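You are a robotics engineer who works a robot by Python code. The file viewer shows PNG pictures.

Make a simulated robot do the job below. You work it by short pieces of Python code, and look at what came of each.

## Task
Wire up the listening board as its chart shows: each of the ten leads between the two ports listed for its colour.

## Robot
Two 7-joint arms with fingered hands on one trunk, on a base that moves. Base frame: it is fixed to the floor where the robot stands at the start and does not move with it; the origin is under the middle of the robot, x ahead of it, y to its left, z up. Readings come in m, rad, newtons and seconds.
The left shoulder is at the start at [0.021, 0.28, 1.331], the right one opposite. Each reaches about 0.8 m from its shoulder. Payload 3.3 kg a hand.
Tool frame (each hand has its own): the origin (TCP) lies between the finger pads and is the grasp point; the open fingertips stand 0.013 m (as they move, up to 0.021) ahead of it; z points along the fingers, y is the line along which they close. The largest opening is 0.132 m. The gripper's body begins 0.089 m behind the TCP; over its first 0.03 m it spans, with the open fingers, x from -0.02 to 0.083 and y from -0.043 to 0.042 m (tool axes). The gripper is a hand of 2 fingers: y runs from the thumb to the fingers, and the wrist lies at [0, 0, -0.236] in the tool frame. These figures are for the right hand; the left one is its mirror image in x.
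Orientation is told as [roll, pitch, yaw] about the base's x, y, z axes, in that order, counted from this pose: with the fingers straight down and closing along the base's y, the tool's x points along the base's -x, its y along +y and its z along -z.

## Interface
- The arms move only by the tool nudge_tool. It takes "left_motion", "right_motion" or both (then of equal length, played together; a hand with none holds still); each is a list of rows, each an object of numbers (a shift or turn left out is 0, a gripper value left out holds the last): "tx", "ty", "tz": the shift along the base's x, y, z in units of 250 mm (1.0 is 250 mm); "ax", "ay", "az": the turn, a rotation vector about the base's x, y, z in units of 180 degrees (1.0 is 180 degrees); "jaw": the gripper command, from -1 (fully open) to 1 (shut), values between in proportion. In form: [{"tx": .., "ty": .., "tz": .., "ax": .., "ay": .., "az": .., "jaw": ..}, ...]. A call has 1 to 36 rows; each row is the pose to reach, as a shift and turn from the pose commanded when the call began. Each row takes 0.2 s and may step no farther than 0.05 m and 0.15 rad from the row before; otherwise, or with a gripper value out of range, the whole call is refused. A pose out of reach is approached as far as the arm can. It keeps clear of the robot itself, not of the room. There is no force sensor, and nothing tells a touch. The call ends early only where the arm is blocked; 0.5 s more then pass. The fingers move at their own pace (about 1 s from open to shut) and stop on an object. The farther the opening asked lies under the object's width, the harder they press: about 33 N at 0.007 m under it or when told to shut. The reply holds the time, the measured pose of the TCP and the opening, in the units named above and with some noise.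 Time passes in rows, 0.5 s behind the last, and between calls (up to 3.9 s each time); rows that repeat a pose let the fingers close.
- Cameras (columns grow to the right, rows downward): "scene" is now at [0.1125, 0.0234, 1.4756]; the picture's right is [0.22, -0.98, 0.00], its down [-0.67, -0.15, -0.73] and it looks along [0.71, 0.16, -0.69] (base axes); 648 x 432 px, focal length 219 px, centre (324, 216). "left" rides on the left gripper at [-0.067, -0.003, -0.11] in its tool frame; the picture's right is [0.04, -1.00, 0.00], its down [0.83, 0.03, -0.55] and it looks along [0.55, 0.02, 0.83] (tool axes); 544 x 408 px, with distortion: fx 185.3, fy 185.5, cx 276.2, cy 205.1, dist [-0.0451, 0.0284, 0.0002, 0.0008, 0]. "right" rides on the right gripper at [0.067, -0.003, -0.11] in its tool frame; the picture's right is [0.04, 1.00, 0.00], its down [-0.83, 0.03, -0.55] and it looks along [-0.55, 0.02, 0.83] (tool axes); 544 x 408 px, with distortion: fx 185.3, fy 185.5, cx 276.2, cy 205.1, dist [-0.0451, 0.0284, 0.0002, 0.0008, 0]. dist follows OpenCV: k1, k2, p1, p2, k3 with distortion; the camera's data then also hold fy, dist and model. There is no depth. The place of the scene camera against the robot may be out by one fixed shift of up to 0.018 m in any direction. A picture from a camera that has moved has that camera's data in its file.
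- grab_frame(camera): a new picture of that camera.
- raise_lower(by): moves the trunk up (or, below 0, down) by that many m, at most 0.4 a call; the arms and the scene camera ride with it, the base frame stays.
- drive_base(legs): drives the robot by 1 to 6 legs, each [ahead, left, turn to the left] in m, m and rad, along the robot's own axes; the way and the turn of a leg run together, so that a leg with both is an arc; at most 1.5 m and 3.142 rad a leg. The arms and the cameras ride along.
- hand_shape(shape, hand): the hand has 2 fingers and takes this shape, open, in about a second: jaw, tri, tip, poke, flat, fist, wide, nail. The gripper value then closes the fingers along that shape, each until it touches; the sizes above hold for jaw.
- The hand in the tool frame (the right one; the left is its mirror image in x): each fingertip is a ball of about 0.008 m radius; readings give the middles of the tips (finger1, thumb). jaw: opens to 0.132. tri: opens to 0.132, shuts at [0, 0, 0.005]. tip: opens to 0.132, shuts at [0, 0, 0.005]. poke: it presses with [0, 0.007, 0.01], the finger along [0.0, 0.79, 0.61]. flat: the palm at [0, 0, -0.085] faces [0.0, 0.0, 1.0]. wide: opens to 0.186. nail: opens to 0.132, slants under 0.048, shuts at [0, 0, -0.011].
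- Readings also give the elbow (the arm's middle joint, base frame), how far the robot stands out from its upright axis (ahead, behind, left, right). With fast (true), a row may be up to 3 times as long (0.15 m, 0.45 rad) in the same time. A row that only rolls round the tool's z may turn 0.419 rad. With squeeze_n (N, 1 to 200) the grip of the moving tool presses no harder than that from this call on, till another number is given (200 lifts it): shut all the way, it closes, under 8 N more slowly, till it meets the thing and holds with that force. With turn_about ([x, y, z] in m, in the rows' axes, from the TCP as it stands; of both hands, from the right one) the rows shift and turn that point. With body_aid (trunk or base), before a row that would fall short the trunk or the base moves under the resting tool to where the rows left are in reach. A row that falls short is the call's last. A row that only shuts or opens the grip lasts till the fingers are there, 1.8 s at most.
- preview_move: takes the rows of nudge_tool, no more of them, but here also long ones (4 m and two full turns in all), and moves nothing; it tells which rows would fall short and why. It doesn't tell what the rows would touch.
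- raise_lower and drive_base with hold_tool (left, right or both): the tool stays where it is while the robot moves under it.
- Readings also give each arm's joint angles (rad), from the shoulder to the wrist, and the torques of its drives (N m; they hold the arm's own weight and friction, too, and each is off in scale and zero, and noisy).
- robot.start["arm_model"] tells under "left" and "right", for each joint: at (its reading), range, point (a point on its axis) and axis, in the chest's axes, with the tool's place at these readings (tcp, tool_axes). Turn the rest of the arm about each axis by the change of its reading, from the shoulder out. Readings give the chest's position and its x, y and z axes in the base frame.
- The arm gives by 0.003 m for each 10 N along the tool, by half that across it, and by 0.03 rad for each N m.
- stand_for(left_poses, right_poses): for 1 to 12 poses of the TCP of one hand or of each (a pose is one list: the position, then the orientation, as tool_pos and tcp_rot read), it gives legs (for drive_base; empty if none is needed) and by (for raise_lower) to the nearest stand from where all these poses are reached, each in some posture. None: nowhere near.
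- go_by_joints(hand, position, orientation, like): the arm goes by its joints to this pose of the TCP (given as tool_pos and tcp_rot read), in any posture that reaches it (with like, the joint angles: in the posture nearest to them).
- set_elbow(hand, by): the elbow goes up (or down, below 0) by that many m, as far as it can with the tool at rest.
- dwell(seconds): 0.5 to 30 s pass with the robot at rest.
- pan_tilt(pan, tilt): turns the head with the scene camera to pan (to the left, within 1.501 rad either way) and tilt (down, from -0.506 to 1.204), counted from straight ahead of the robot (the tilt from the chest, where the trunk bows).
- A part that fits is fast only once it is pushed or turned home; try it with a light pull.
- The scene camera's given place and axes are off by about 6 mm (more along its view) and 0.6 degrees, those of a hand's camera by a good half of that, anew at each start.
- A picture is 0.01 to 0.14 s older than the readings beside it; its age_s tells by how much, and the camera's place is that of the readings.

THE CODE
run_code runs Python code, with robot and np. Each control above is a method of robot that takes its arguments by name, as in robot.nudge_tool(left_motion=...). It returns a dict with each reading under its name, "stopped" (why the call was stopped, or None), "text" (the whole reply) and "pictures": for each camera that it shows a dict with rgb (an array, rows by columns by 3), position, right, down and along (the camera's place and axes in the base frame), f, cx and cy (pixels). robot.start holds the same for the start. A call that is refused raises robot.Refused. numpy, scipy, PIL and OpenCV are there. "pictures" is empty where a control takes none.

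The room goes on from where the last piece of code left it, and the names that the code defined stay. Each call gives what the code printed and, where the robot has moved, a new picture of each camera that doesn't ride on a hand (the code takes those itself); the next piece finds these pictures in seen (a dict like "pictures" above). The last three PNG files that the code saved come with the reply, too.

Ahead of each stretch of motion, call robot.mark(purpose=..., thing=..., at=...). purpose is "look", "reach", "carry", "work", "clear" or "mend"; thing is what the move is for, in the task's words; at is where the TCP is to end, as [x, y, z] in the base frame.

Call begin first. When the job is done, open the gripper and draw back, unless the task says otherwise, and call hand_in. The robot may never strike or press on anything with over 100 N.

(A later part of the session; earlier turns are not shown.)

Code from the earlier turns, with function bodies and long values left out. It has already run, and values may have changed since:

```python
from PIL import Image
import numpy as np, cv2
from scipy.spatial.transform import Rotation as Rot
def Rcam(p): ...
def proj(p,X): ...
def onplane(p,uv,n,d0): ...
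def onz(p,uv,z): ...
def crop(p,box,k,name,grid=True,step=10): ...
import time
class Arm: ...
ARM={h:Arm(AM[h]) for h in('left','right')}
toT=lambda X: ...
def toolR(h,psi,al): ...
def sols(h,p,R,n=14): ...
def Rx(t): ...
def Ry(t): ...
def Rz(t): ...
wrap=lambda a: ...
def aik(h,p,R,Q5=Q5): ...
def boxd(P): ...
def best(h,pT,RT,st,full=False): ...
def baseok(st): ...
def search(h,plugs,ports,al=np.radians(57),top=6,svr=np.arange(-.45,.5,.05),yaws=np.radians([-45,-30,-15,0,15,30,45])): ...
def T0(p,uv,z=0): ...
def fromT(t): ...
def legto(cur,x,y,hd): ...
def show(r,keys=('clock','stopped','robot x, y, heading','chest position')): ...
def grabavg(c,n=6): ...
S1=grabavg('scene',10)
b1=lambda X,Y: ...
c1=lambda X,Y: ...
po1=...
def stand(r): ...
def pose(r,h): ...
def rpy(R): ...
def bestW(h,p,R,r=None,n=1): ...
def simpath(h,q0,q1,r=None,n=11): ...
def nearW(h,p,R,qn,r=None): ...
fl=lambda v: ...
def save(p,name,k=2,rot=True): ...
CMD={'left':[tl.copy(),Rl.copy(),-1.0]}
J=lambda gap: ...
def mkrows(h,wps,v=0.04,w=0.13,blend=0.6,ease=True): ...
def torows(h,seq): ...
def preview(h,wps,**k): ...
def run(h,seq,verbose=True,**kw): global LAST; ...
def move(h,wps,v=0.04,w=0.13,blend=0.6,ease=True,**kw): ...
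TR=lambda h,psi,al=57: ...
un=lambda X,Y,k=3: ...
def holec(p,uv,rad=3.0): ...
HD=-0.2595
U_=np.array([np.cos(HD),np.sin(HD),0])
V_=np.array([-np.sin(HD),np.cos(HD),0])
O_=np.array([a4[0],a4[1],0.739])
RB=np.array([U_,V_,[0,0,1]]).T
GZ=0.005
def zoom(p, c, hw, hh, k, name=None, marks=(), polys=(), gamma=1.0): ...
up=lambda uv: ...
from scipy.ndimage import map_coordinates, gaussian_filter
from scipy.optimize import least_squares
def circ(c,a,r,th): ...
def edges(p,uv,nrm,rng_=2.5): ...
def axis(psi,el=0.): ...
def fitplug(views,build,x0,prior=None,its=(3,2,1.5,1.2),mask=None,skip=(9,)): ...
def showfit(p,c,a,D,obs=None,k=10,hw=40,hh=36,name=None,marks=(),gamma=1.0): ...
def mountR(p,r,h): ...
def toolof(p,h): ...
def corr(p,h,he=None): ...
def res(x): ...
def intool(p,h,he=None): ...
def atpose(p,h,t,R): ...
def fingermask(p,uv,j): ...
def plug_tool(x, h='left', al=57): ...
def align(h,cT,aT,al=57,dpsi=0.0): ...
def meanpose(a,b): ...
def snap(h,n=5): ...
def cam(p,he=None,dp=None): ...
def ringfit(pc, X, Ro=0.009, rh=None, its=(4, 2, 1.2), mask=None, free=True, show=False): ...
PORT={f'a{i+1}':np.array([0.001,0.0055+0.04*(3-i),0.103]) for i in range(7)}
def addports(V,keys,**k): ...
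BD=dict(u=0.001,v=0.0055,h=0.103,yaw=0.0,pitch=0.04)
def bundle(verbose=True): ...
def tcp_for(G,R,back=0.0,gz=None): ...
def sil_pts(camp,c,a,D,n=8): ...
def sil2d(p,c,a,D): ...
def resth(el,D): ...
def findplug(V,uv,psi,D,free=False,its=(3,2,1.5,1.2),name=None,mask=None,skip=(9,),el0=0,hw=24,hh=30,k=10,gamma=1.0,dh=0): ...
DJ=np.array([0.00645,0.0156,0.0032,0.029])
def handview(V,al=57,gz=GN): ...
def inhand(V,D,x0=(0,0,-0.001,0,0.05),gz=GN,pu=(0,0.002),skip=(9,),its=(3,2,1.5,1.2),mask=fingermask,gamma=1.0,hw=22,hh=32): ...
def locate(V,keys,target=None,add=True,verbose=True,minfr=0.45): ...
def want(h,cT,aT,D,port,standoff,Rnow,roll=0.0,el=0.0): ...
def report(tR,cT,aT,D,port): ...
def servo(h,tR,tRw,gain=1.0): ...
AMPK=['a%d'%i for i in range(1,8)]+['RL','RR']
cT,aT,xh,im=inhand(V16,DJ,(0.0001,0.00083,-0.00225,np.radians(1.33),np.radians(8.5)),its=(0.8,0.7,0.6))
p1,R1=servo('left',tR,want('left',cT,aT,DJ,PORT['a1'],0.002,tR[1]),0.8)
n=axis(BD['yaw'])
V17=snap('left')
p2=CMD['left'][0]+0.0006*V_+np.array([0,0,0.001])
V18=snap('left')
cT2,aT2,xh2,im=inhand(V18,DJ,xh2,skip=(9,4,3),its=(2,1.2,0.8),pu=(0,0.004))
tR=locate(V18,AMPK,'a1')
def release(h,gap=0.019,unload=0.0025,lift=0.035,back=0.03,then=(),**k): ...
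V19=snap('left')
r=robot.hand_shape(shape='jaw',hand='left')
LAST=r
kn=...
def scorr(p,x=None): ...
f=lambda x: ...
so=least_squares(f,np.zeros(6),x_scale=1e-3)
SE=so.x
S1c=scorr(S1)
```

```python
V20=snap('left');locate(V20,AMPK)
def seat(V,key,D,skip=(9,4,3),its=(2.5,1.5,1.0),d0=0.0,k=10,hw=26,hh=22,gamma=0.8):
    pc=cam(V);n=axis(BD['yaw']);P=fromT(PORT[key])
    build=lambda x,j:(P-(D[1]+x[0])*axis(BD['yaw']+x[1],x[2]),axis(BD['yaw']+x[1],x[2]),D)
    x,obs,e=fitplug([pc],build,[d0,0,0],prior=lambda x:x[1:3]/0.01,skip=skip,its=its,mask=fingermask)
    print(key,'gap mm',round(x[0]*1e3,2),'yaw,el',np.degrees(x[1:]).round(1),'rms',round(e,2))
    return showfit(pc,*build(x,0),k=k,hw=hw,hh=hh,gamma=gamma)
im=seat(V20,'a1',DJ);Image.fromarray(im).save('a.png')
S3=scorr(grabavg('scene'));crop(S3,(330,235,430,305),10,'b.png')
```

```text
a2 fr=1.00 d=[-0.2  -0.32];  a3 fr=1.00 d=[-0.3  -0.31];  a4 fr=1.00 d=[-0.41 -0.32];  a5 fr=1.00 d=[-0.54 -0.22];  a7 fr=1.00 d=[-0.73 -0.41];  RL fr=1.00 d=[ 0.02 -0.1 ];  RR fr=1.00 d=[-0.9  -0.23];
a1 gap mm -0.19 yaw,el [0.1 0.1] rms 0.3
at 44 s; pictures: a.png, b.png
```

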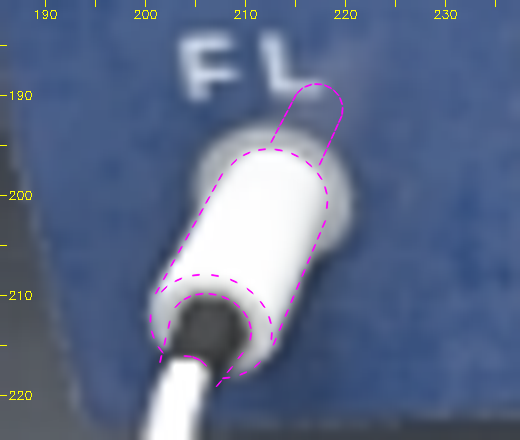

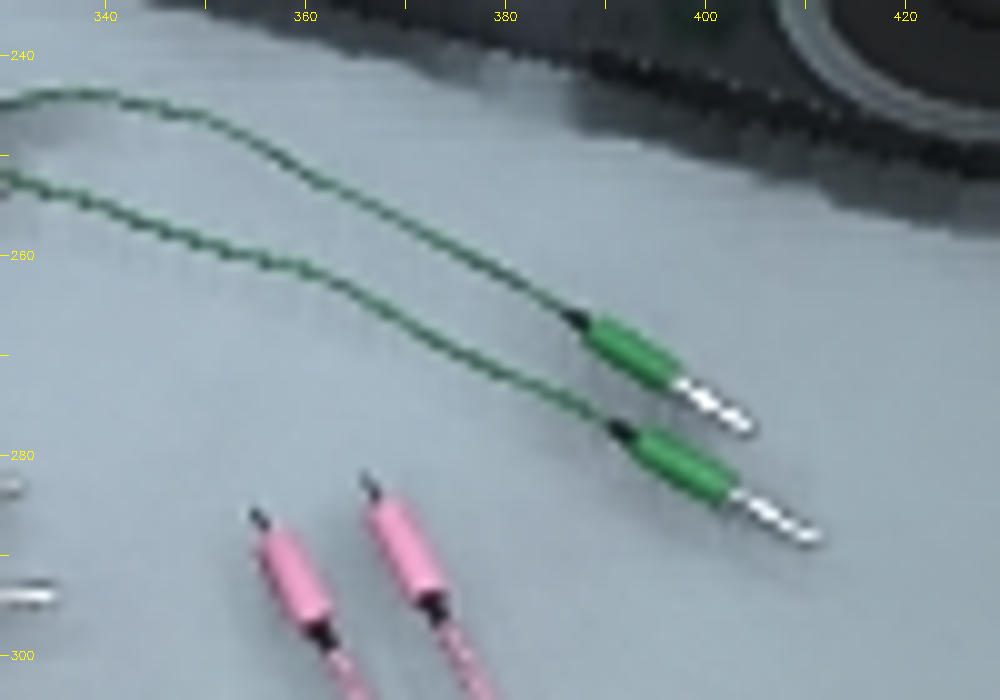

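```python
def sceneplug(S,rel,cen,tip,hgt=0.007):
    A,B,C_=[toT(onz(S,u,O_[2]+hgt)) for u in(rel,cen,tip)];ps=np.degrees(np.arctan2(*(C_-A)[[1,0]]));print('scene plug',B.round(4),round(ps,1),'len',np.linalg.norm(C_-A).round(4));return B,ps
c,ps=sceneplug(S3,(387.1,266.4),(392.7,269.6),(404.3,277.2));sceneplug(S3,(391.6,277.4),(398,281.2),(411,288.3))
Rg=TR('left',ps,57);G=c+[0,0,0.002]
robot.mark(purpose='reach',thing='green lead',at=fl(tcp_for(G,Rg)))
r=move('left',[(fromT((-0.095,-0.1,0.11)),TR('left',-60,57),J(0.022)),(tcp_for(G,Rg,0.025),Rg,None)],squeeze_n=6)
V21=snap('left');uv=up(proj(cam(V21),fromT(c)))
c,ps,el,im=findplug(V21,uv,ps,DJ,skip=(9,6,7,8),its=(4,3,2,1.2),name='a.png',hw=60,hh=40)
```

```text
scene plug [-0.0817 -0.228   0.007 ] -109.9 len 0.0627
scene plug [-0.12   -0.2507  0.007 ] -105.0 len 0.064
t=47.7 rows=17 T=[-0.0789 -0.1994  0.0426] err(mm)=[-2.8 13.2  8.4] rot=[-0.002  0.008  0.092] gap=0.0232 q=[1.068, 0.99, -1.21, 1.011, -1.114, 0.347, -1.148]
STOPPED stopped in row 17 (left hand): the arm was blocked; the commanded pose is now the measured one
clock: 47.7
left_tool_pos: [0.8003, -0.0392, 0.7816]
left_tcp_rot: [0.007, 0.582, 1.06]
left_finger_gap: 0.0232
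left_shape: jaw
left_fingertips: [[0.0, 0.0194, 0.0045], [0.0002, -0.0198, 0.0047]]
left_joint angles: [1.068, 0.99, -1.21, 1.011, -1.114, 0.347, -1.148]
left_joint torques: [12.77, 4.39, 4.8, 0.4, 0.25, 0.32, 0.0]
left_elbow: [0.7321, 0.2355, 1.1017]
right_tool_pos: [0.3259, -0.2205, 1.2339]
right_tcp_rot: [-0.001, 0.002, -0.967]
right_finger_gap: 0.1316
right_shape: jaw
right_fingertips: [[-0.0003, 0.0749, 0.0055], [0.0007, -0.074, 0.0058]]
right_joint angles: [2.901, -0.223, -2.41
plug [-0.0824 -0.2287] psi,el [-111.    -0.2] [] rms 0.21
at 48 s; pictures: scene, a.png
```

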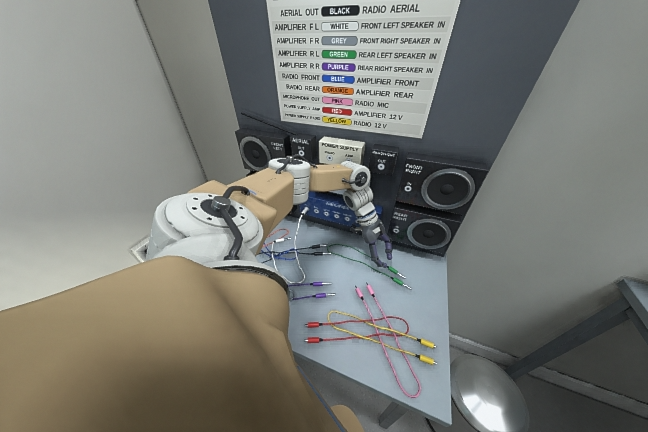

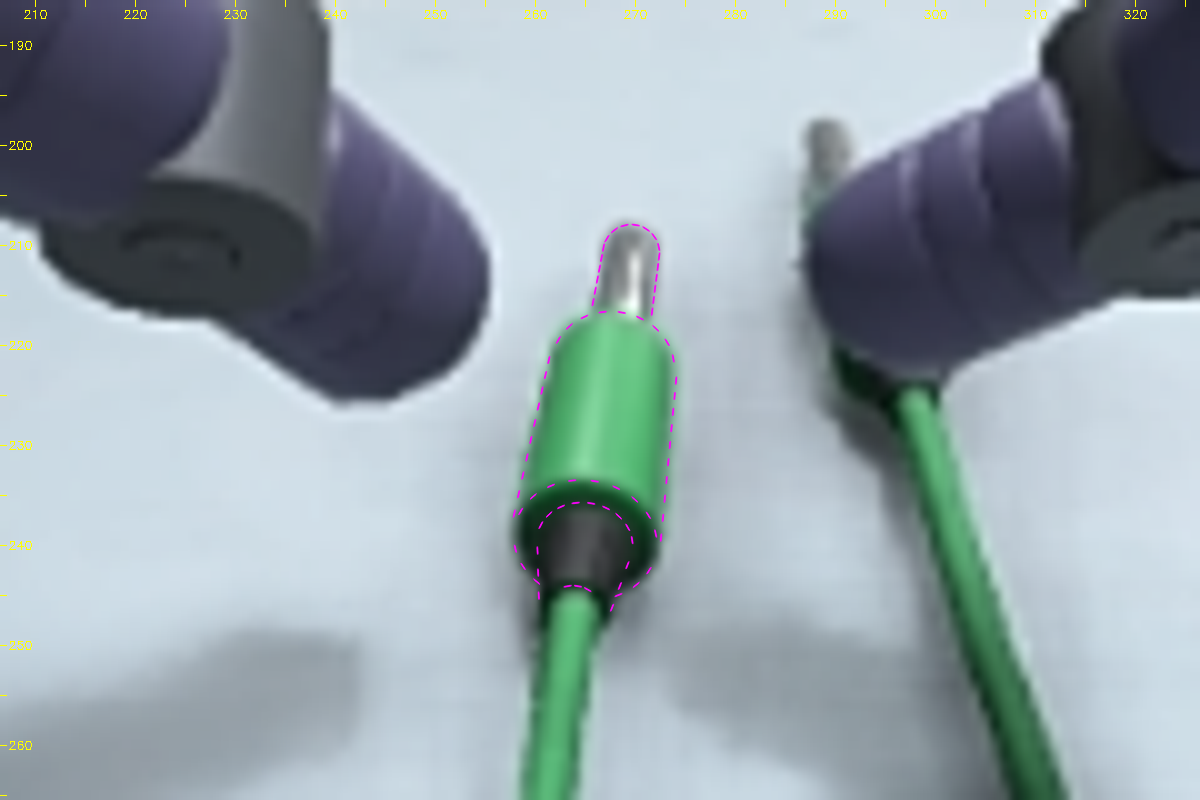

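```python
print(LAST['text'][-400:])
C,A=stand(LAST);q=np.array(LAST['left_joint angles']);p,R,Ps,As=ARM['left'].fk(q,True)
for nm,i in(('elbow',3),('J5',4),('J6',5),('J7',6)):print(nm,toT(C+A@Ps[i]),'axis',RB.T@A@As[i])
Rw_=TR('left',-109.9,57);pw_=tcp_for(np.array([-0.0817,-0.228,0.009]),Rw_,0.025);print('aimed wrist',toT(pw_-0.2364*Rw_[:,2]))
S4=scorr(grabavg('scene'));crop(S4,(270,130,420,280),7,'b.png')
```

```text
43, -4.363]
trunk travel left (down, up): [-0.464, 0.297]
robot x, y, heading: [0.2071, 0.1046, -0.965]
stands out: [0.505, 0.296, 0.587, 0.341]
chest position: [0.21, 0.0975, 1.1826]
chest axes: [[0.5656, -0.8241, -0.0305], [0.8245, 0.5659, -0.0012], [0.0183, -0.0245, 0.9995]]
head pan, tilt: [1.1, 0.7]
stopped in row 17 (left hand): the arm was blocked; the commanded pose is now the measured one
elbow [-0.2179  0.0499  0.3604] axis [-0.2927 -0.0043 -0.9562]
J5 [-0.0535 -0.0525  0.3105] axis [-0.5998 -0.778   0.187 ]
J6 [-0.0488 -0.0724  0.2427] axis [-0.7975  0.562  -0.2196]
J7 [-0.0566 -0.1015  0.1967] axis [0.1422 0.5288 0.8368]
aimed wrist [-0.0323 -0.0916  0.2324]
at 48 s; pictures: b.png
```

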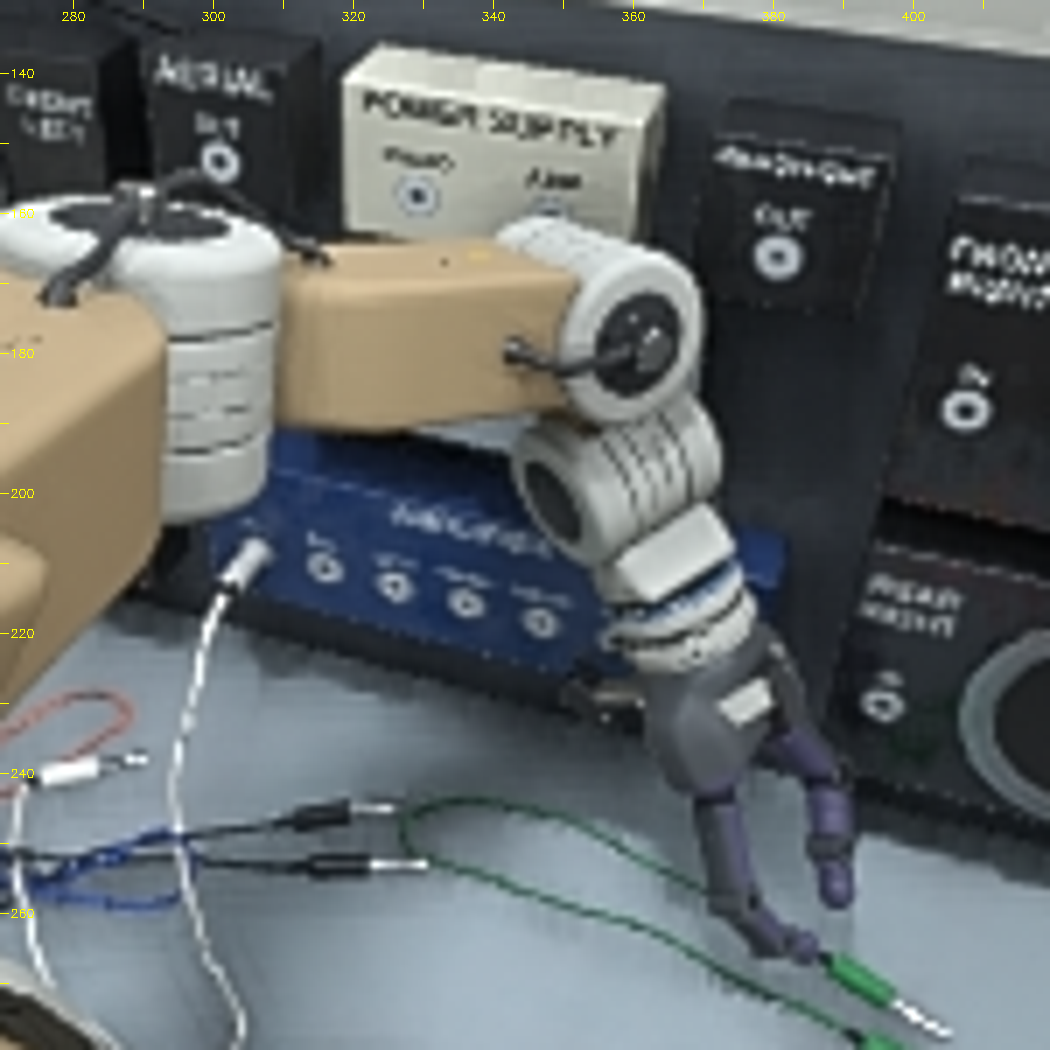

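```python
def clearance(h,seq):
    # nearest approach of the wrist to the board's face, and of the hand camera to the table
    w=[toT(p-0.2364*R[:,2])[0] for p,R,j in seq];sx=-1 if h=='left' else 1
    cz=[toT(p+R@[0.083*sx,0,-0.089])[2] for p,R,j in seq];cu=[toT(p+R@[0.083*sx,0,-0.1])[0] for p,R,j in seq]
    return max(w),min(cz),max(cu)
_run=run
def run(h,seq,force=False,**k):
    w,cz,cu=clearance(h,seq)
    if not force and (w>-0.054 or cz<0.018 or cu>-0.04): raise RuntimeError(f'clearance: wrist u {w:.3f}, camera h {cz:.3f}, camera u {cu:.3f}')
    return _run(h,seq,**k)
Rg=TR('left',-103,60);a=RB.T@axis(np.radians(ps));G=c-0.002*a;G[2]=0.009
robot.mark(purpose='reach',thing='green lead',at=fl(tcp_for(G,Rg)))
seq=mkrows('left',[(tcp_for(G+[0,0,0.014],Rg),Rg,J(0.023),0.015),(tcp_for(G,Rg),Rg,None,0.007)]);print(clearance('left',seq[2:]))
r=run('left',seq,force=True);print(r['left_joint torques'])
V22=snap('left');cT,aT,xh,im=inhand(V22,DJ,(0.002,0,-0.003,np.radians(-8),0.05),gz=GZ,pu=(0.002,0.003),skip=(9,6,7,8),its=(4,3,2,1.2),hw=40);Image.fromarray(im).save('a.png')
```

```text
(np.float64(-0.05342716189187019), np.float64(0.04890638795573721), np.float64(-0.05295540118232027))
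t=49.2 rows=6 T=[-0.0798 -0.2253  0.0156] err(mm)=[ 1.3 -0.9  2.3] rot=[-0.005 -0.003  0.001] gap=0.0237 q=[1.045, 0.904, -1.216, 0.998, -1.056, 0.237, -1.082]
[9.44, 4.69, 2.54, 0.26, -0.05, -0.52, -0.01]
in hand: c(mm) [ 1.21 -1.65 -4.23] yaw,el [-8.09  3.06] rms 0.13
at 49 s; pictures: scene, a.png
```

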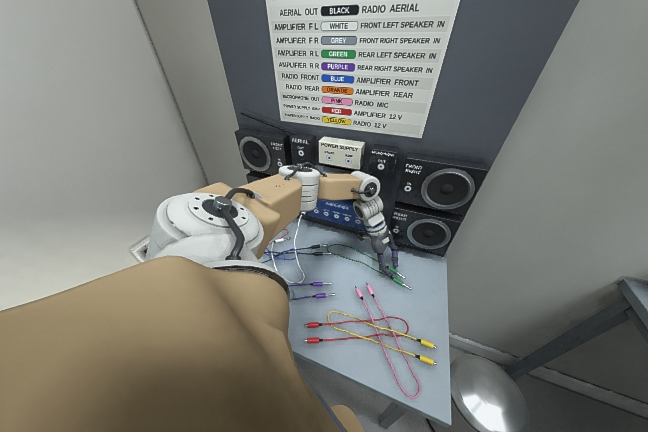

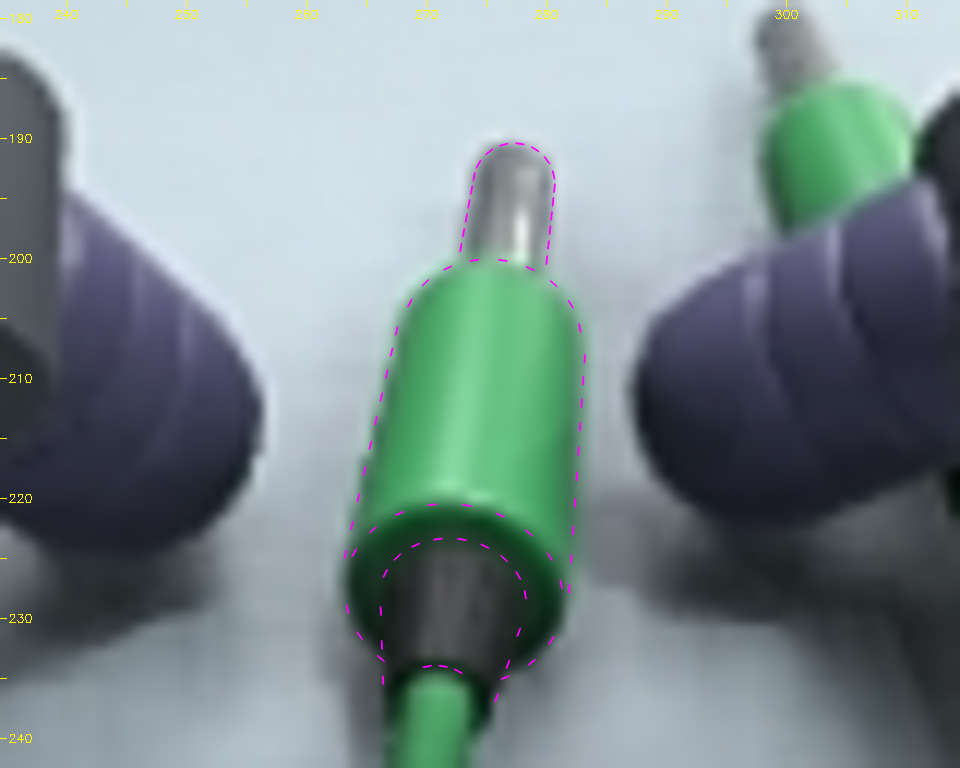

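```python
p0=CMD['left'][0]+np.array([0,0,0.0007])+0.0012*np.cross(axis(np.radians(-103)),[0,0,1])
r=run('left',[(p0,Rg,J(0.023)),(p0,Rg,1.0),(p0,Rg,1.0),(p0,Rg,1.0),(p0,Rg,1.0)],force=True,squeeze_n=6);print(r['left_joint torques'])
V23=snap('left');cT,aT,xh,im1=inhand(V23,DJ,xh+[0,0.002,0,0,0],gz=GZ,pu=(0.0015,0.002),skip=(9,6,7,8),its=(4,3,2,1.2))
robot.mark(purpose='carry',thing='green lead',at=fl(fromT(PORT['a2']+[-0.018,0,0.007])))
r=move('left',[(p0+[0,0,0.02]-0.004*U_,None,None,0.008)],force=True)
V24=snap('left');cT,aT,xh,im2=inhand(V24,DJ,xh,gz=GZ,pu=(0.0015,0.002),skip=(9,6,7,8),its=(4,3,2,1.2))
Image.fromarray(np.hstack([im1,im2])).save('a.png')
```

```text
t=50.7 rows=5 T=[-0.082  -0.224   0.0151] err(mm)=[0.3 0.1 1.1] rot=[-0.002 -0.003  0.002] gap=0.0087 q=[1.044, 0.908, -1.215, 1.009, -1.058, 0.232, -1.077]
[9.29, 5.23, 3.42, 1.06, 0.24, -0.38, 0.09]
in hand: c(mm) [ 2.95 -0.82 -5.2 ] yaw,el [-6.1   3.49] rms 0.3
t=52.7 rows=5 T=[-0.0857 -0.2231  0.0348] err(mm)=[0.6 1.  0.8] rot=[ 0.002 -0.005  0.003] gap=0.0082 q=[1.054, 0.956, -1.183, 1.114, -1.093, 0.202, -1.021]
in hand: c(mm) [ 1.61 -0.51 -4.94] yaw,el [-5.65  4.12] rms 0.31
at 53 s; pictures: scene, a.png
```

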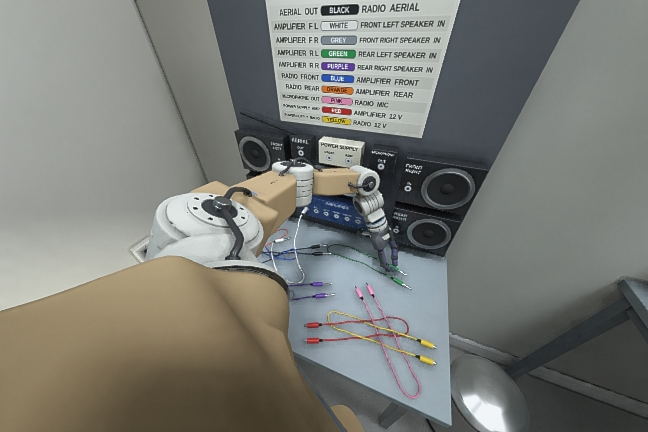

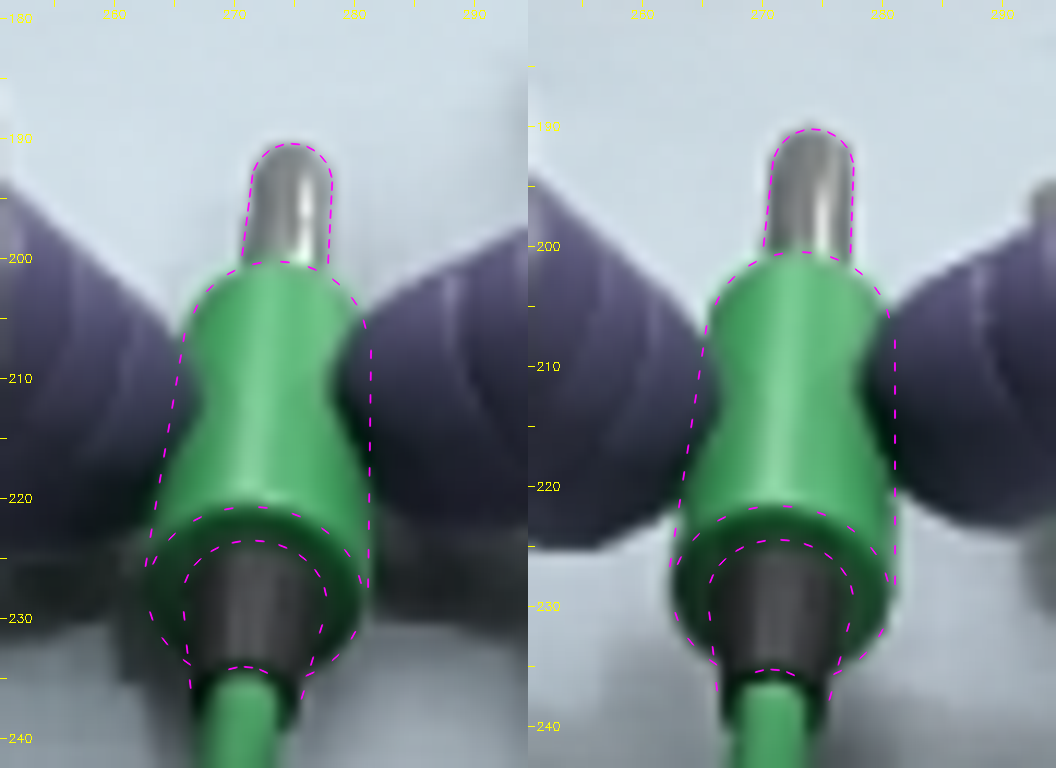

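```python
V25=snap('left');print(V25['age_s'])
cT,aT,xh,im3=inhand(V25,DJ,xh,gz=GZ,pu=(0.0015,0.0005),skip=(9,6,7,8),its=(2,1.2))
def col(V,x=272,y0=186,y1=240): return V['rgb'][::-1,::-1][y0:y1,x-1:x+2].mean(1)
def sub(V,ys,x=272):
    out=[]
    for y in ys:
        s,g=edges(V,up((x,y))[None],np.array([[0,-1.]]),2.0);out.append(round(y+s[0],2))
    return out
for V in(V22,V23,V24,V25):print(sub(V,[200.5],273),sub(V,[221,234.5],271))
Image.fromarray(np.hstack([im2,im3])).save('a.png')
```

```text
0.049
in hand: c(mm) [ 1.58 -0.51 -4.88] yaw,el [-5.66  4.08] rms 0.32
[np.float64(200.5)] [np.float64(220.38), np.float64(234.75)]
[np.float64(200.25)] [np.float64(220.5), np.float64(234.88)]
[np.float64(200.12)] [np.float64(221.62), np.float64(236.5)]
[np.float64(200.12)] [np.float64(221.62), np.float64(236.5)]
at 53 s; pictures: a.png
```

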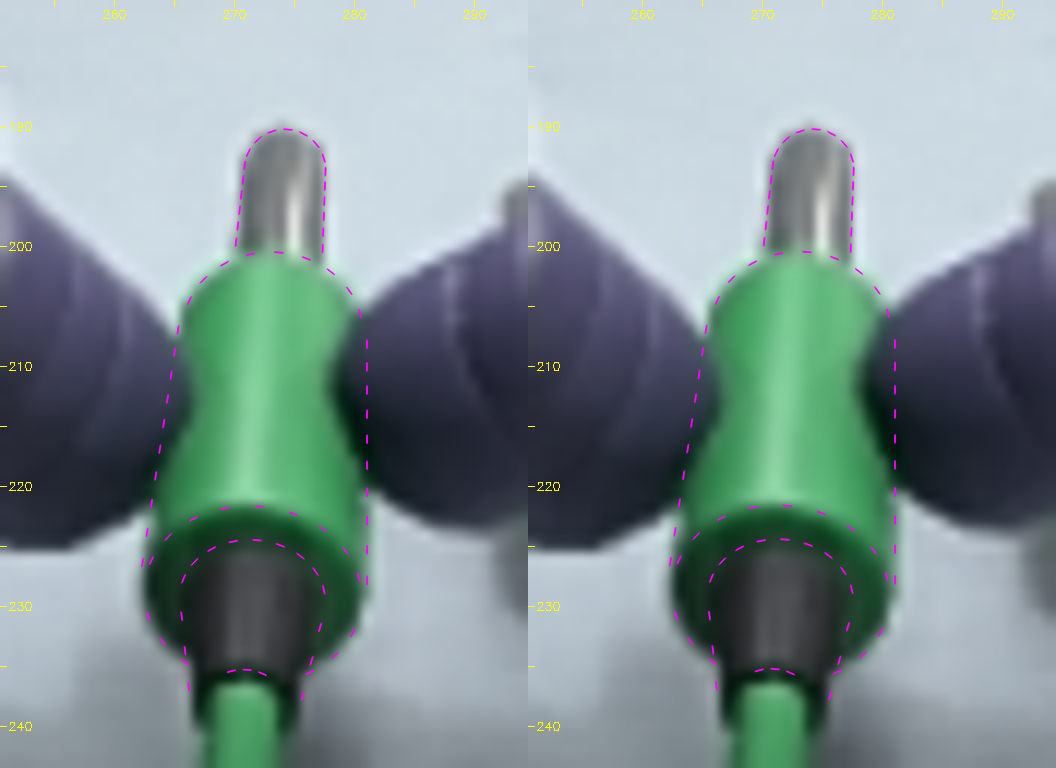

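```python
def prepose(h,cT,aT,D,key,standoff=0.02,droop=0.0,roll=0.0):
    Rn=toolR(h,HD,np.radians(57));a2=Rn.T@Rot.from_rotvec(-V_*np.radians(droop)).as_matrix()@Rn@aT
    return want(h,cT,a2,D,PORT[key],standoff,Rn,roll)
pp,Rp=prepose('left',cT,aT,DJ,'a2',0.02,droop=3)
r=move('left',[(fromT((-0.105,-0.17,0.055)),TR('left',-80,60),None),(fromT((-0.095,0.0,0.10)),TR('left',-20,62),None),(pp,Rp,None)],v=0.04,w=0.135)
V26=snap('left');save(V26,'b.png')
cT,aT,xh,im=inhand(V26,DJ,xh+[0,0,-0.0005,0.03,0.08],gz=GZ,pu=(0.0015,0.002),skip=(9,6,7,8),its=(3,2,1.2));Image.fromarray(im).save('a.png')
tR=locate(V26,[k for k in AMPK if k!='a1'],'a2');report(tR,cT,aT,DJ,PORT['a2'])
```

```text
t=56.3 rows=16 T=[-0.0705  0.0866  0.1141] err(mm)=[-0.5  2.3  1.4] rot=[0.002 0.002 0.004] gap=0.0083 q=[0.545, 1.834, -1.007, 1.997, -0.82, -0.375, 1.03]
in hand: c(mm) [ 1.88 -0.3  -6.75] yaw,el [-5.   9.4] rms 0.38
  a2 fr=1.00 d=[-0.09  1.36];  a4 fr=0.55 d=[-2.35  0.79];  a5 fr=1.00 d=[-0.17  1.4 ];  a6 fr=1.00 d=[-0.1   1.43];  a7 fr=1.00 d=[-0.1   1.49];  RL fr=0.88 d=[-0.18  1.54];
tip-port mm (u,v,h) [-20.17   2.55   0.15] yaw,el [0.96 2.19] tilt 64.2
at 56 s; pictures: scene, b.png, a.png
```

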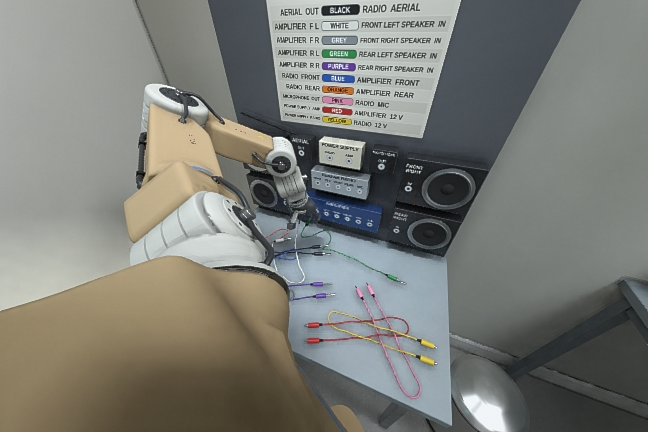

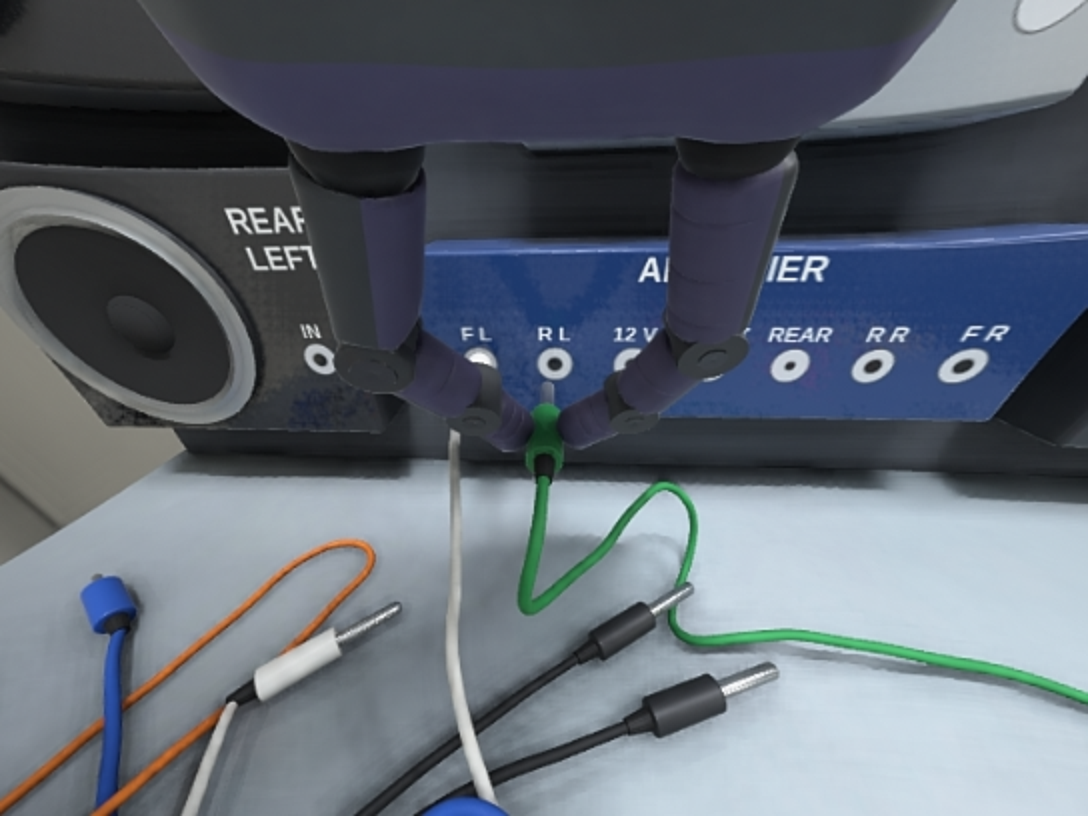

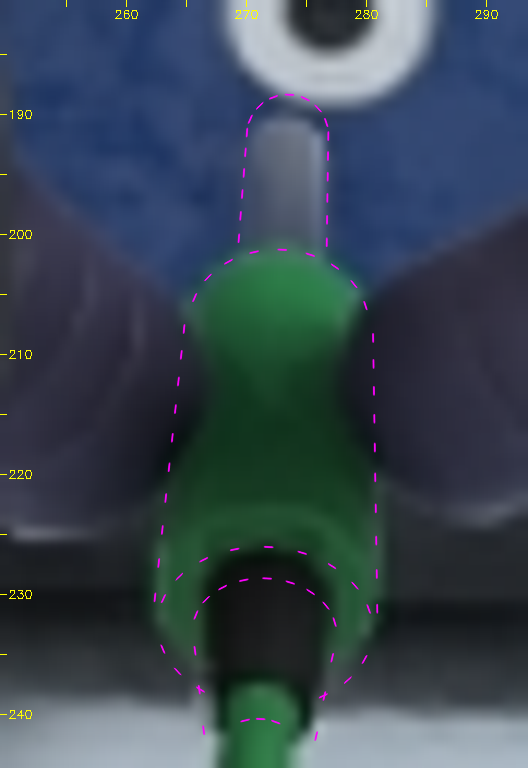

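```python
def gradimg(p):
    if '_gx' not in p:
        I=np.sqrt(np.clip(p['rgb'],0,255)/255+0.01)*255*0.7
        p['_gx']=gaussian_filter(I,(0.6,0.6,0),order=(0,1,0));p['_gy']=gaussian_filter(I,(0.6,0.6,0),order=(1,0,0))
    return p['_gx'],p['_gy']
TW={0:0.7,1:1.2,2:0.6,3:0.5,4:1.0,5:1.0,6:0.8,7:0.5,8:1.5,9:0}
def escore(pc,c,a,D,skip=(9,),mask=None,cap=14):
    uv,n2,tag=sil2d(pc,c,a,D);gx,gy=gradimg(pc);co=[uv[:,1],uv[:,0]]
    g=np.sqrt(sum((map_coordinates(gx[...,k],co,order=1,mode='nearest')*n2[:,0]+map_coordinates(gy[...,k],co,order=1,mode='nearest')*n2[:,1])**2 for k in range(3)))
    w=np.array([0 if t in skip else TW[t] for t in tag])
    if mask:w=w*mask(pc,uv,0)
    return (w*(np.tanh(g/cap)+0.1*np.minimum(g,60)/30)).sum()
def coarse(pc,build,x0,grids,skip=(9,),mask=None,rounds=2):
    x=np.array(x0,float);gradimg(pc)
    for rd in range(rounds):
        for (i,di),(j,dj) in grids:
            best=(-1,None);sc_=0.5**rd
            for a_ in di*sc_:
                for b_ in dj*sc_:
                    y=x.copy();y[i]+=a_;y[j]+=b_;s=escore(pc,*build(y,0),skip=skip,mask=mask)
                    if s>best[0]:best=(s,y)
            x=best[1]
    return x,best[0]
def inhand(V,D,x0,gz=GZ,pu=None,skip=(9,),mask=fingermask,gamma=0.8,hw=22,hh=32,dh=0.0025,de=10,dv=0.002,dy=4,name=None):
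    pc,t,Rn=handview(V,gz=gz);pu=(x0[0],0.001) if pu is None else pu;x0=np.array(x0,float);x0[0]=pu[0]
    build=lambda x,j:(fromT(x[:3]),axis(x[3],x[4]),D)
    x,s=coarse(pc,build,x0,[((2,np.linspace(-dh,dh,15)),(4,np.radians(np.linspace(-de,de,17)))),((1,np.linspace(-dv,dv,11)),(3,np.radians(np.linspace(-dy,dy,7))))],skip,mask)
    x,obs,e=fitplug([pc],build,x,mask=mask,prior=lambda x:np.array([(x[0]-pu[0])/pu[1]]),skip=skip,its=(0.8,0.7))
    print('in hand: c(mm)',(x[:3]*1e3).round(2),'yaw,el',np.degrees(x[3:5]).round(2),'rms',round(e,2),'score',round(s,1))
    im=showfit(pc,*build(x,0),k=12,hw=hw,hh=hh,gamma=gamma,name=name)
    return Rn.T@(fromT(x[:3])-t),Rn.T@axis(x[3],x[4]),x,im
t0=time.time();x24=np.array([0.0016,-0.0005,-0.0049,np.radians(-5.6),np.radians(4.1)])
_,_,_,im1=inhand(V24,DJ,x24)
cT,aT,xh,im=inhand(V26,DJ,x24);Image.fromarray(np.hstack([im1,im])).save('a.png');report(tR,cT,aT,DJ,PORT['a2']);print(time.time()-t0,'actual-cmd',RB.T@(tR[0]-CMD['left'][0])*1e3)
```

```text
in hand: c(mm) [ 1.8  -0.5  -5.14] yaw,el [-5.67  4.51] rms 0.27 score 58.5
in hand: c(mm) [ 1.94 -0.37 -6.  ] yaw,el [-4.69  5.65] rms 0.25 score 41.7
tip-port mm (u,v,h) [-20.     2.7   -2.03] yaw,el [ 1.24 -1.57] tilt 64.2
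4.9377052783966064 actual-cmd [-0.1392  1.8236  0.3506]
at 56 s; pictures: a.png
```

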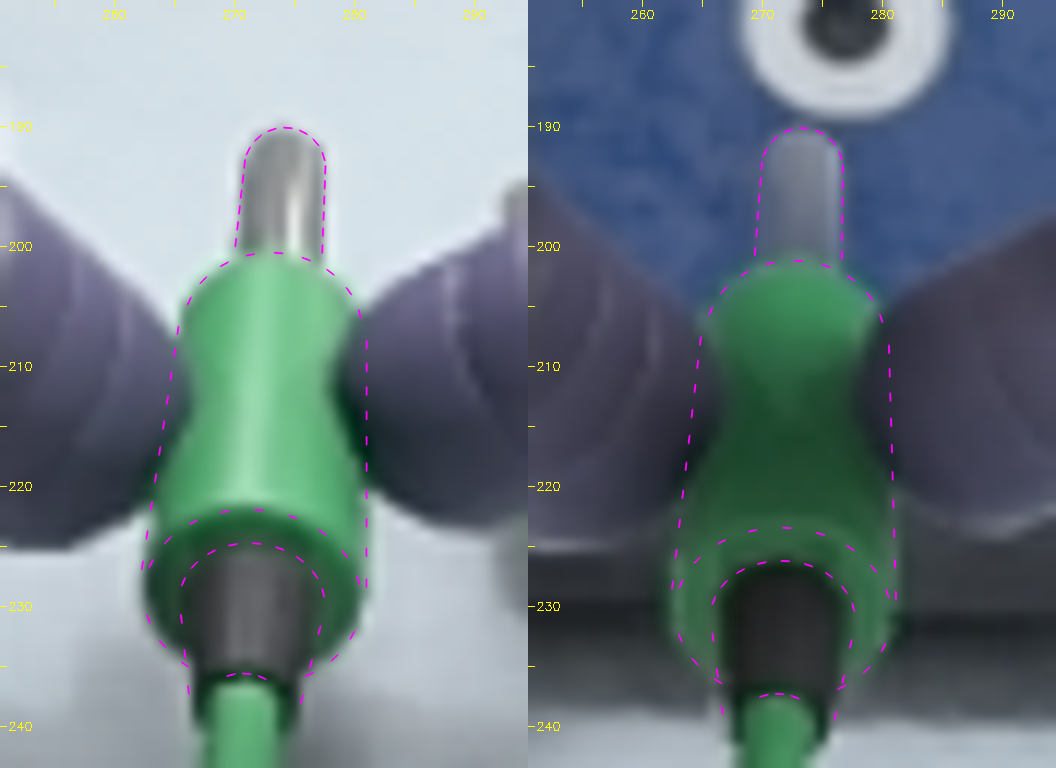

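```python
def approach(h,key,D,standoff,keys,gain=0.5,gz=GZ,roll=0.0,sag=0.0003,name='a.png',**k):
    global cT,aT,xh,tR,VV
    pw,Rw=servo(h,tR,want(h,cT,aT,D,PORT[key]+[0,0,sag],standoff,tR[1],roll),gain)
    r=move(h,[(pw,Rw,None)],v=0.008,w=0.06,ease=False,**k)
    VV=snap(h);cT,aT,xh,im=inhand(VV,D,xh,gz=gz,dh=0.0008,de=2,dv=0.0006,dy=1.2,name=name)
    tR=locate(VV,keys,key);report(tR,cT,aT,D,PORT[key]);print('actual-cmd',(RB.T@(tR[0]-CMD[h][0])*1e3).round(2))
approach('left','a2',DJ,0.004,[k for k in AMPK if k!='a1'])
```

```text
t=57.2 rows=2 T=[-0.0552  0.0847  0.1132] err(mm)=[-0.8  1.3 -0.7] rot=[0.003 0.005 0.   ] gap=0.0083 q=[0.543, 1.812, -1.0, 1.944, -0.794, -0.374, 0.967]
in hand: c(mm) [ 1.86 -0.43 -5.99] yaw,el [-4.31  5.56] rms 0.2 score 41.3
  a2 fr=0.85 d=[-0.05  0.18];  a4 fr=0.50 d=[-0.24  0.17];  a5 fr=1.00 d=[-0.45  0.34];  a6 fr=1.00 d=[-0.47  0.33];  a7 fr=1.00 d=[-0.53  0.44];  RL fr=1.00 d=[0.52 0.21];
tip-port mm (u,v,h) [-3.87  0.07 -1.18] yaw,el [ 0.2  -0.28] tilt 62.8
actual-cmd [ 0.17  0.93 -1.09]
at 57 s; pictures: scene, a.png
```

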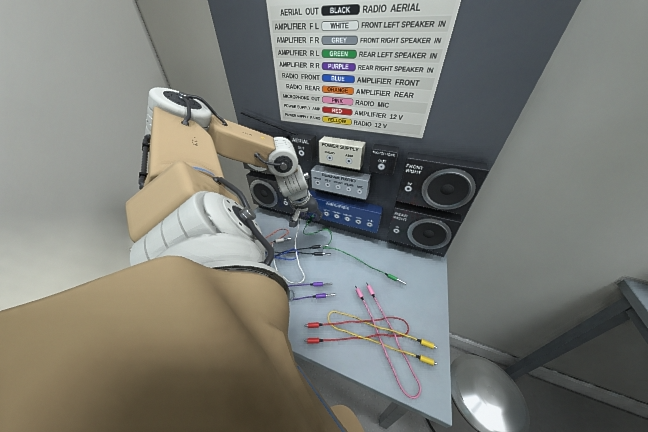

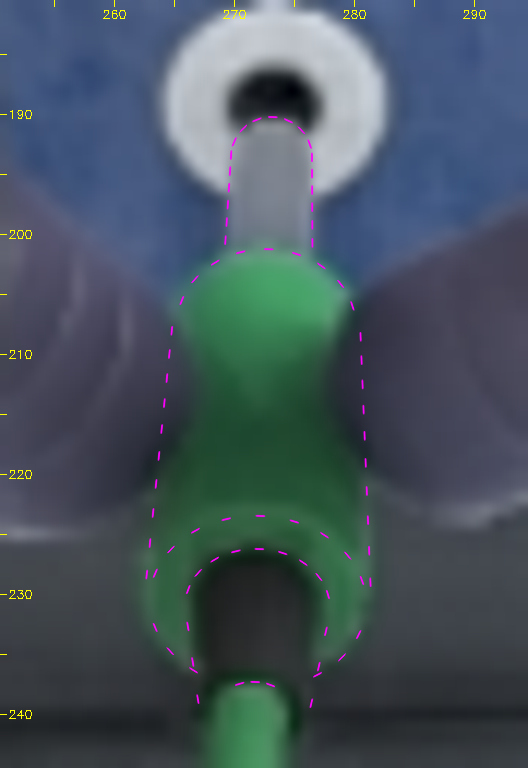

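```python
def push(h,key,D,keys,over=0.0035,gz=GZ,roll=0.0,sq=10,sag=0.0004,gain=0.9,name='a.png',upto=None):
    global cT,aT,xh,tR,VV
    n=axis(BD['yaw']);t,R=tR;s0=-((t+R@(cT+aT*(D[1]+D[3])))-fromT(PORT[key]))@n
    s1=min(0.002,max(s0-0.001,0));p1,R1=servo(h,tR,want(h,cT,aT,D,PORT[key]+[0,0,sag],s1,R,roll),gain)
    L=s1+(D[3]+over if upto is None else upto);ds=[0,0.002,0.0045];step=0.0045
    while ds[-1]+step<L-0.002:ds.append(ds[-1]+step)
    ds+=[(ds[-1]+L)/2+0.0005,L] if L-ds[-1]>0.003 else [L]
    robot.mark(purpose='work',thing=THING,at=fl(p1+L*n))
    r=run(h,[(p1+d*n,R1,1.0) for d in ds],squeeze_n=sq);print(r[h+'_joint torques'])
    VV=snap(h);tR=locate(VV,keys,None,add=False);print('actual-cmd',(RB.T@(tR[0]-CMD[h][0])*1e3).round(2))
    pc=cam(VV);P=fromT(PORT[key]);build=lambda x,j:(P+x[1]*V_+[0,0,x[2]]-(D[1]+x[0])*axis(BD['yaw']+x[3],x[4]),axis(BD['yaw']+x[3],x[4]),D)
    x,s=coarse(pc,build,np.zeros(5),[((0,np.linspace(-0.002,0.010,25)),(1,np.linspace(-0.0005,0.0005,3)))],(9,3,4),fingermask,1)
    x,obs,e=fitplug([pc],build,x,prior=lambda x:np.r_[x[1:3]/0.0001,x[3:5]/0.005],skip=(9,3,4),its=(0.8,0.7),mask=fingermask)
    c,a,_=build(x,0);t,R=tR;Rn=toolR(h,HD,np.radians(57));ch=RB.T@Rn@(R.T@(c-t)-[0,0,gz])
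    print('seat gap mm',round(x[0]*1e3,2),'rms',round(e,2),'centre in hand',(ch*1e3).round(1),'was',(xh[:3]*1e3).round(1))
    showfit(pc,c,a,D,k=12,hw=30,hh=32,gamma=0.7,name=name);return x[0]
THING='green lead'
push('left','a2',DJ,[k for k in AMPK if k not in('a1','a2')])
```

```text
t=59.8 rows=11 T=[-0.018   0.0856  0.1157] err(mm)=[0.1 1.5 0.5] rot=[0.006 0.002 0.002] gap=0.0022 q=[0.555, 1.721, -0.913, 1.768, -0.867, -0.325, 0.866]
[3.67, 11.72, 4.68, -0.19, 0.4, -0.25, 0.03]
  a3 fr=0.62 d=[-0.31  0.66];  a4 fr=1.00 d=[-0.23  0.54];  a5 fr=1.00 d=[-0.29  0.64];  a6 fr=1.00 d=[-0.21  0.66];  RL fr=1.00 d=[-0.46  0.69];
actual-cmd [ 1.07  2.05 -0.15]
seat gap mm 9.07 rms 0.15 centre in hand [-11.5  -0.2  -8.5] was [ 1.9 -0.4 -6. ]
at 60 s; pictures: scene, a.png
```

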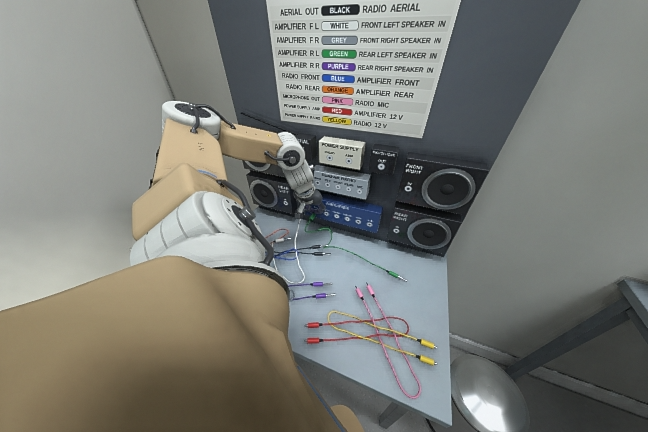

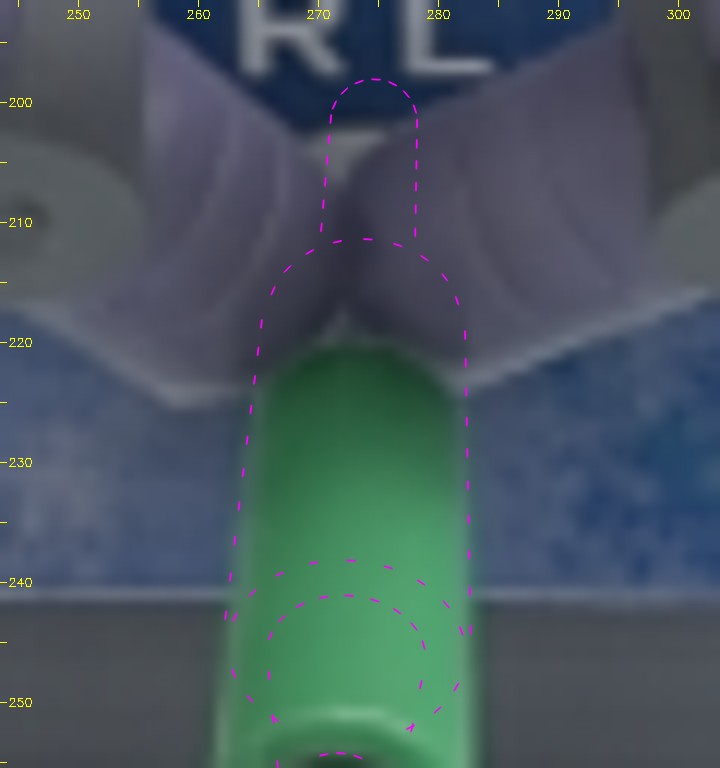

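```python
V27=snap('left');save(V27,'b.png');tR=locate(V27,['a3','a4','a5','a6','RL'],add=False)
pc=cam(V27);P=fromT(PORT['a2']);D=DJ
build=lambda x,j:(P+x[1]*V_+[0,0,x[2]]-(D[1]+x[0])*axis(BD['yaw']+x[3],x[4]),axis(BD['yaw']+x[3],x[4]),D)
x,s=coarse(pc,build,np.array([0.018,0,0,0,0.1]),[((0,np.linspace(-0.01,0.01,21)),(4,np.linspace(-0.2,0.2,21))),((1,np.linspace(-0.002,0.002,5)),(3,np.linspace(-0.06,0.06,7)))],(9,3,4),fingermask,2)
x,obs,e=fitplug([pc],build,x,prior=lambda x:x[1:3]/0.0003,skip=(9,3,4),its=(1,0.7),mask=fingermask);print(x[:3]*1e3,np.degrees(x[3:]),e)
showfit(pc,*build(x,0),k=10,hw=40,hh=50,gamma=0.7,name='a.png',marks=[proj(pc,P)]);
t,R=tR;print('G',toT(t+R@[0,0,GZ]),'plug centre',toT(build(x,0)[0]))
```

```text
a3 fr=0.62 d=[-0.28  0.61];  a4 fr=1.00 d=[-0.19  0.52];  a5 fr=1.00 d=[-0.22  0.61];  a6 fr=1.00 d=[-0.1   0.63];  RL fr=1.00 d=[-0.42  0.67];
[18.4393 -0.0988  0.0516] [-1.213   2.2851] 0.24722270642195543
G [-0.0148  0.0863  0.1107] plug centre [-0.0362  0.0852  0.1019]
at 64 s; pictures: b.png, a.png
```

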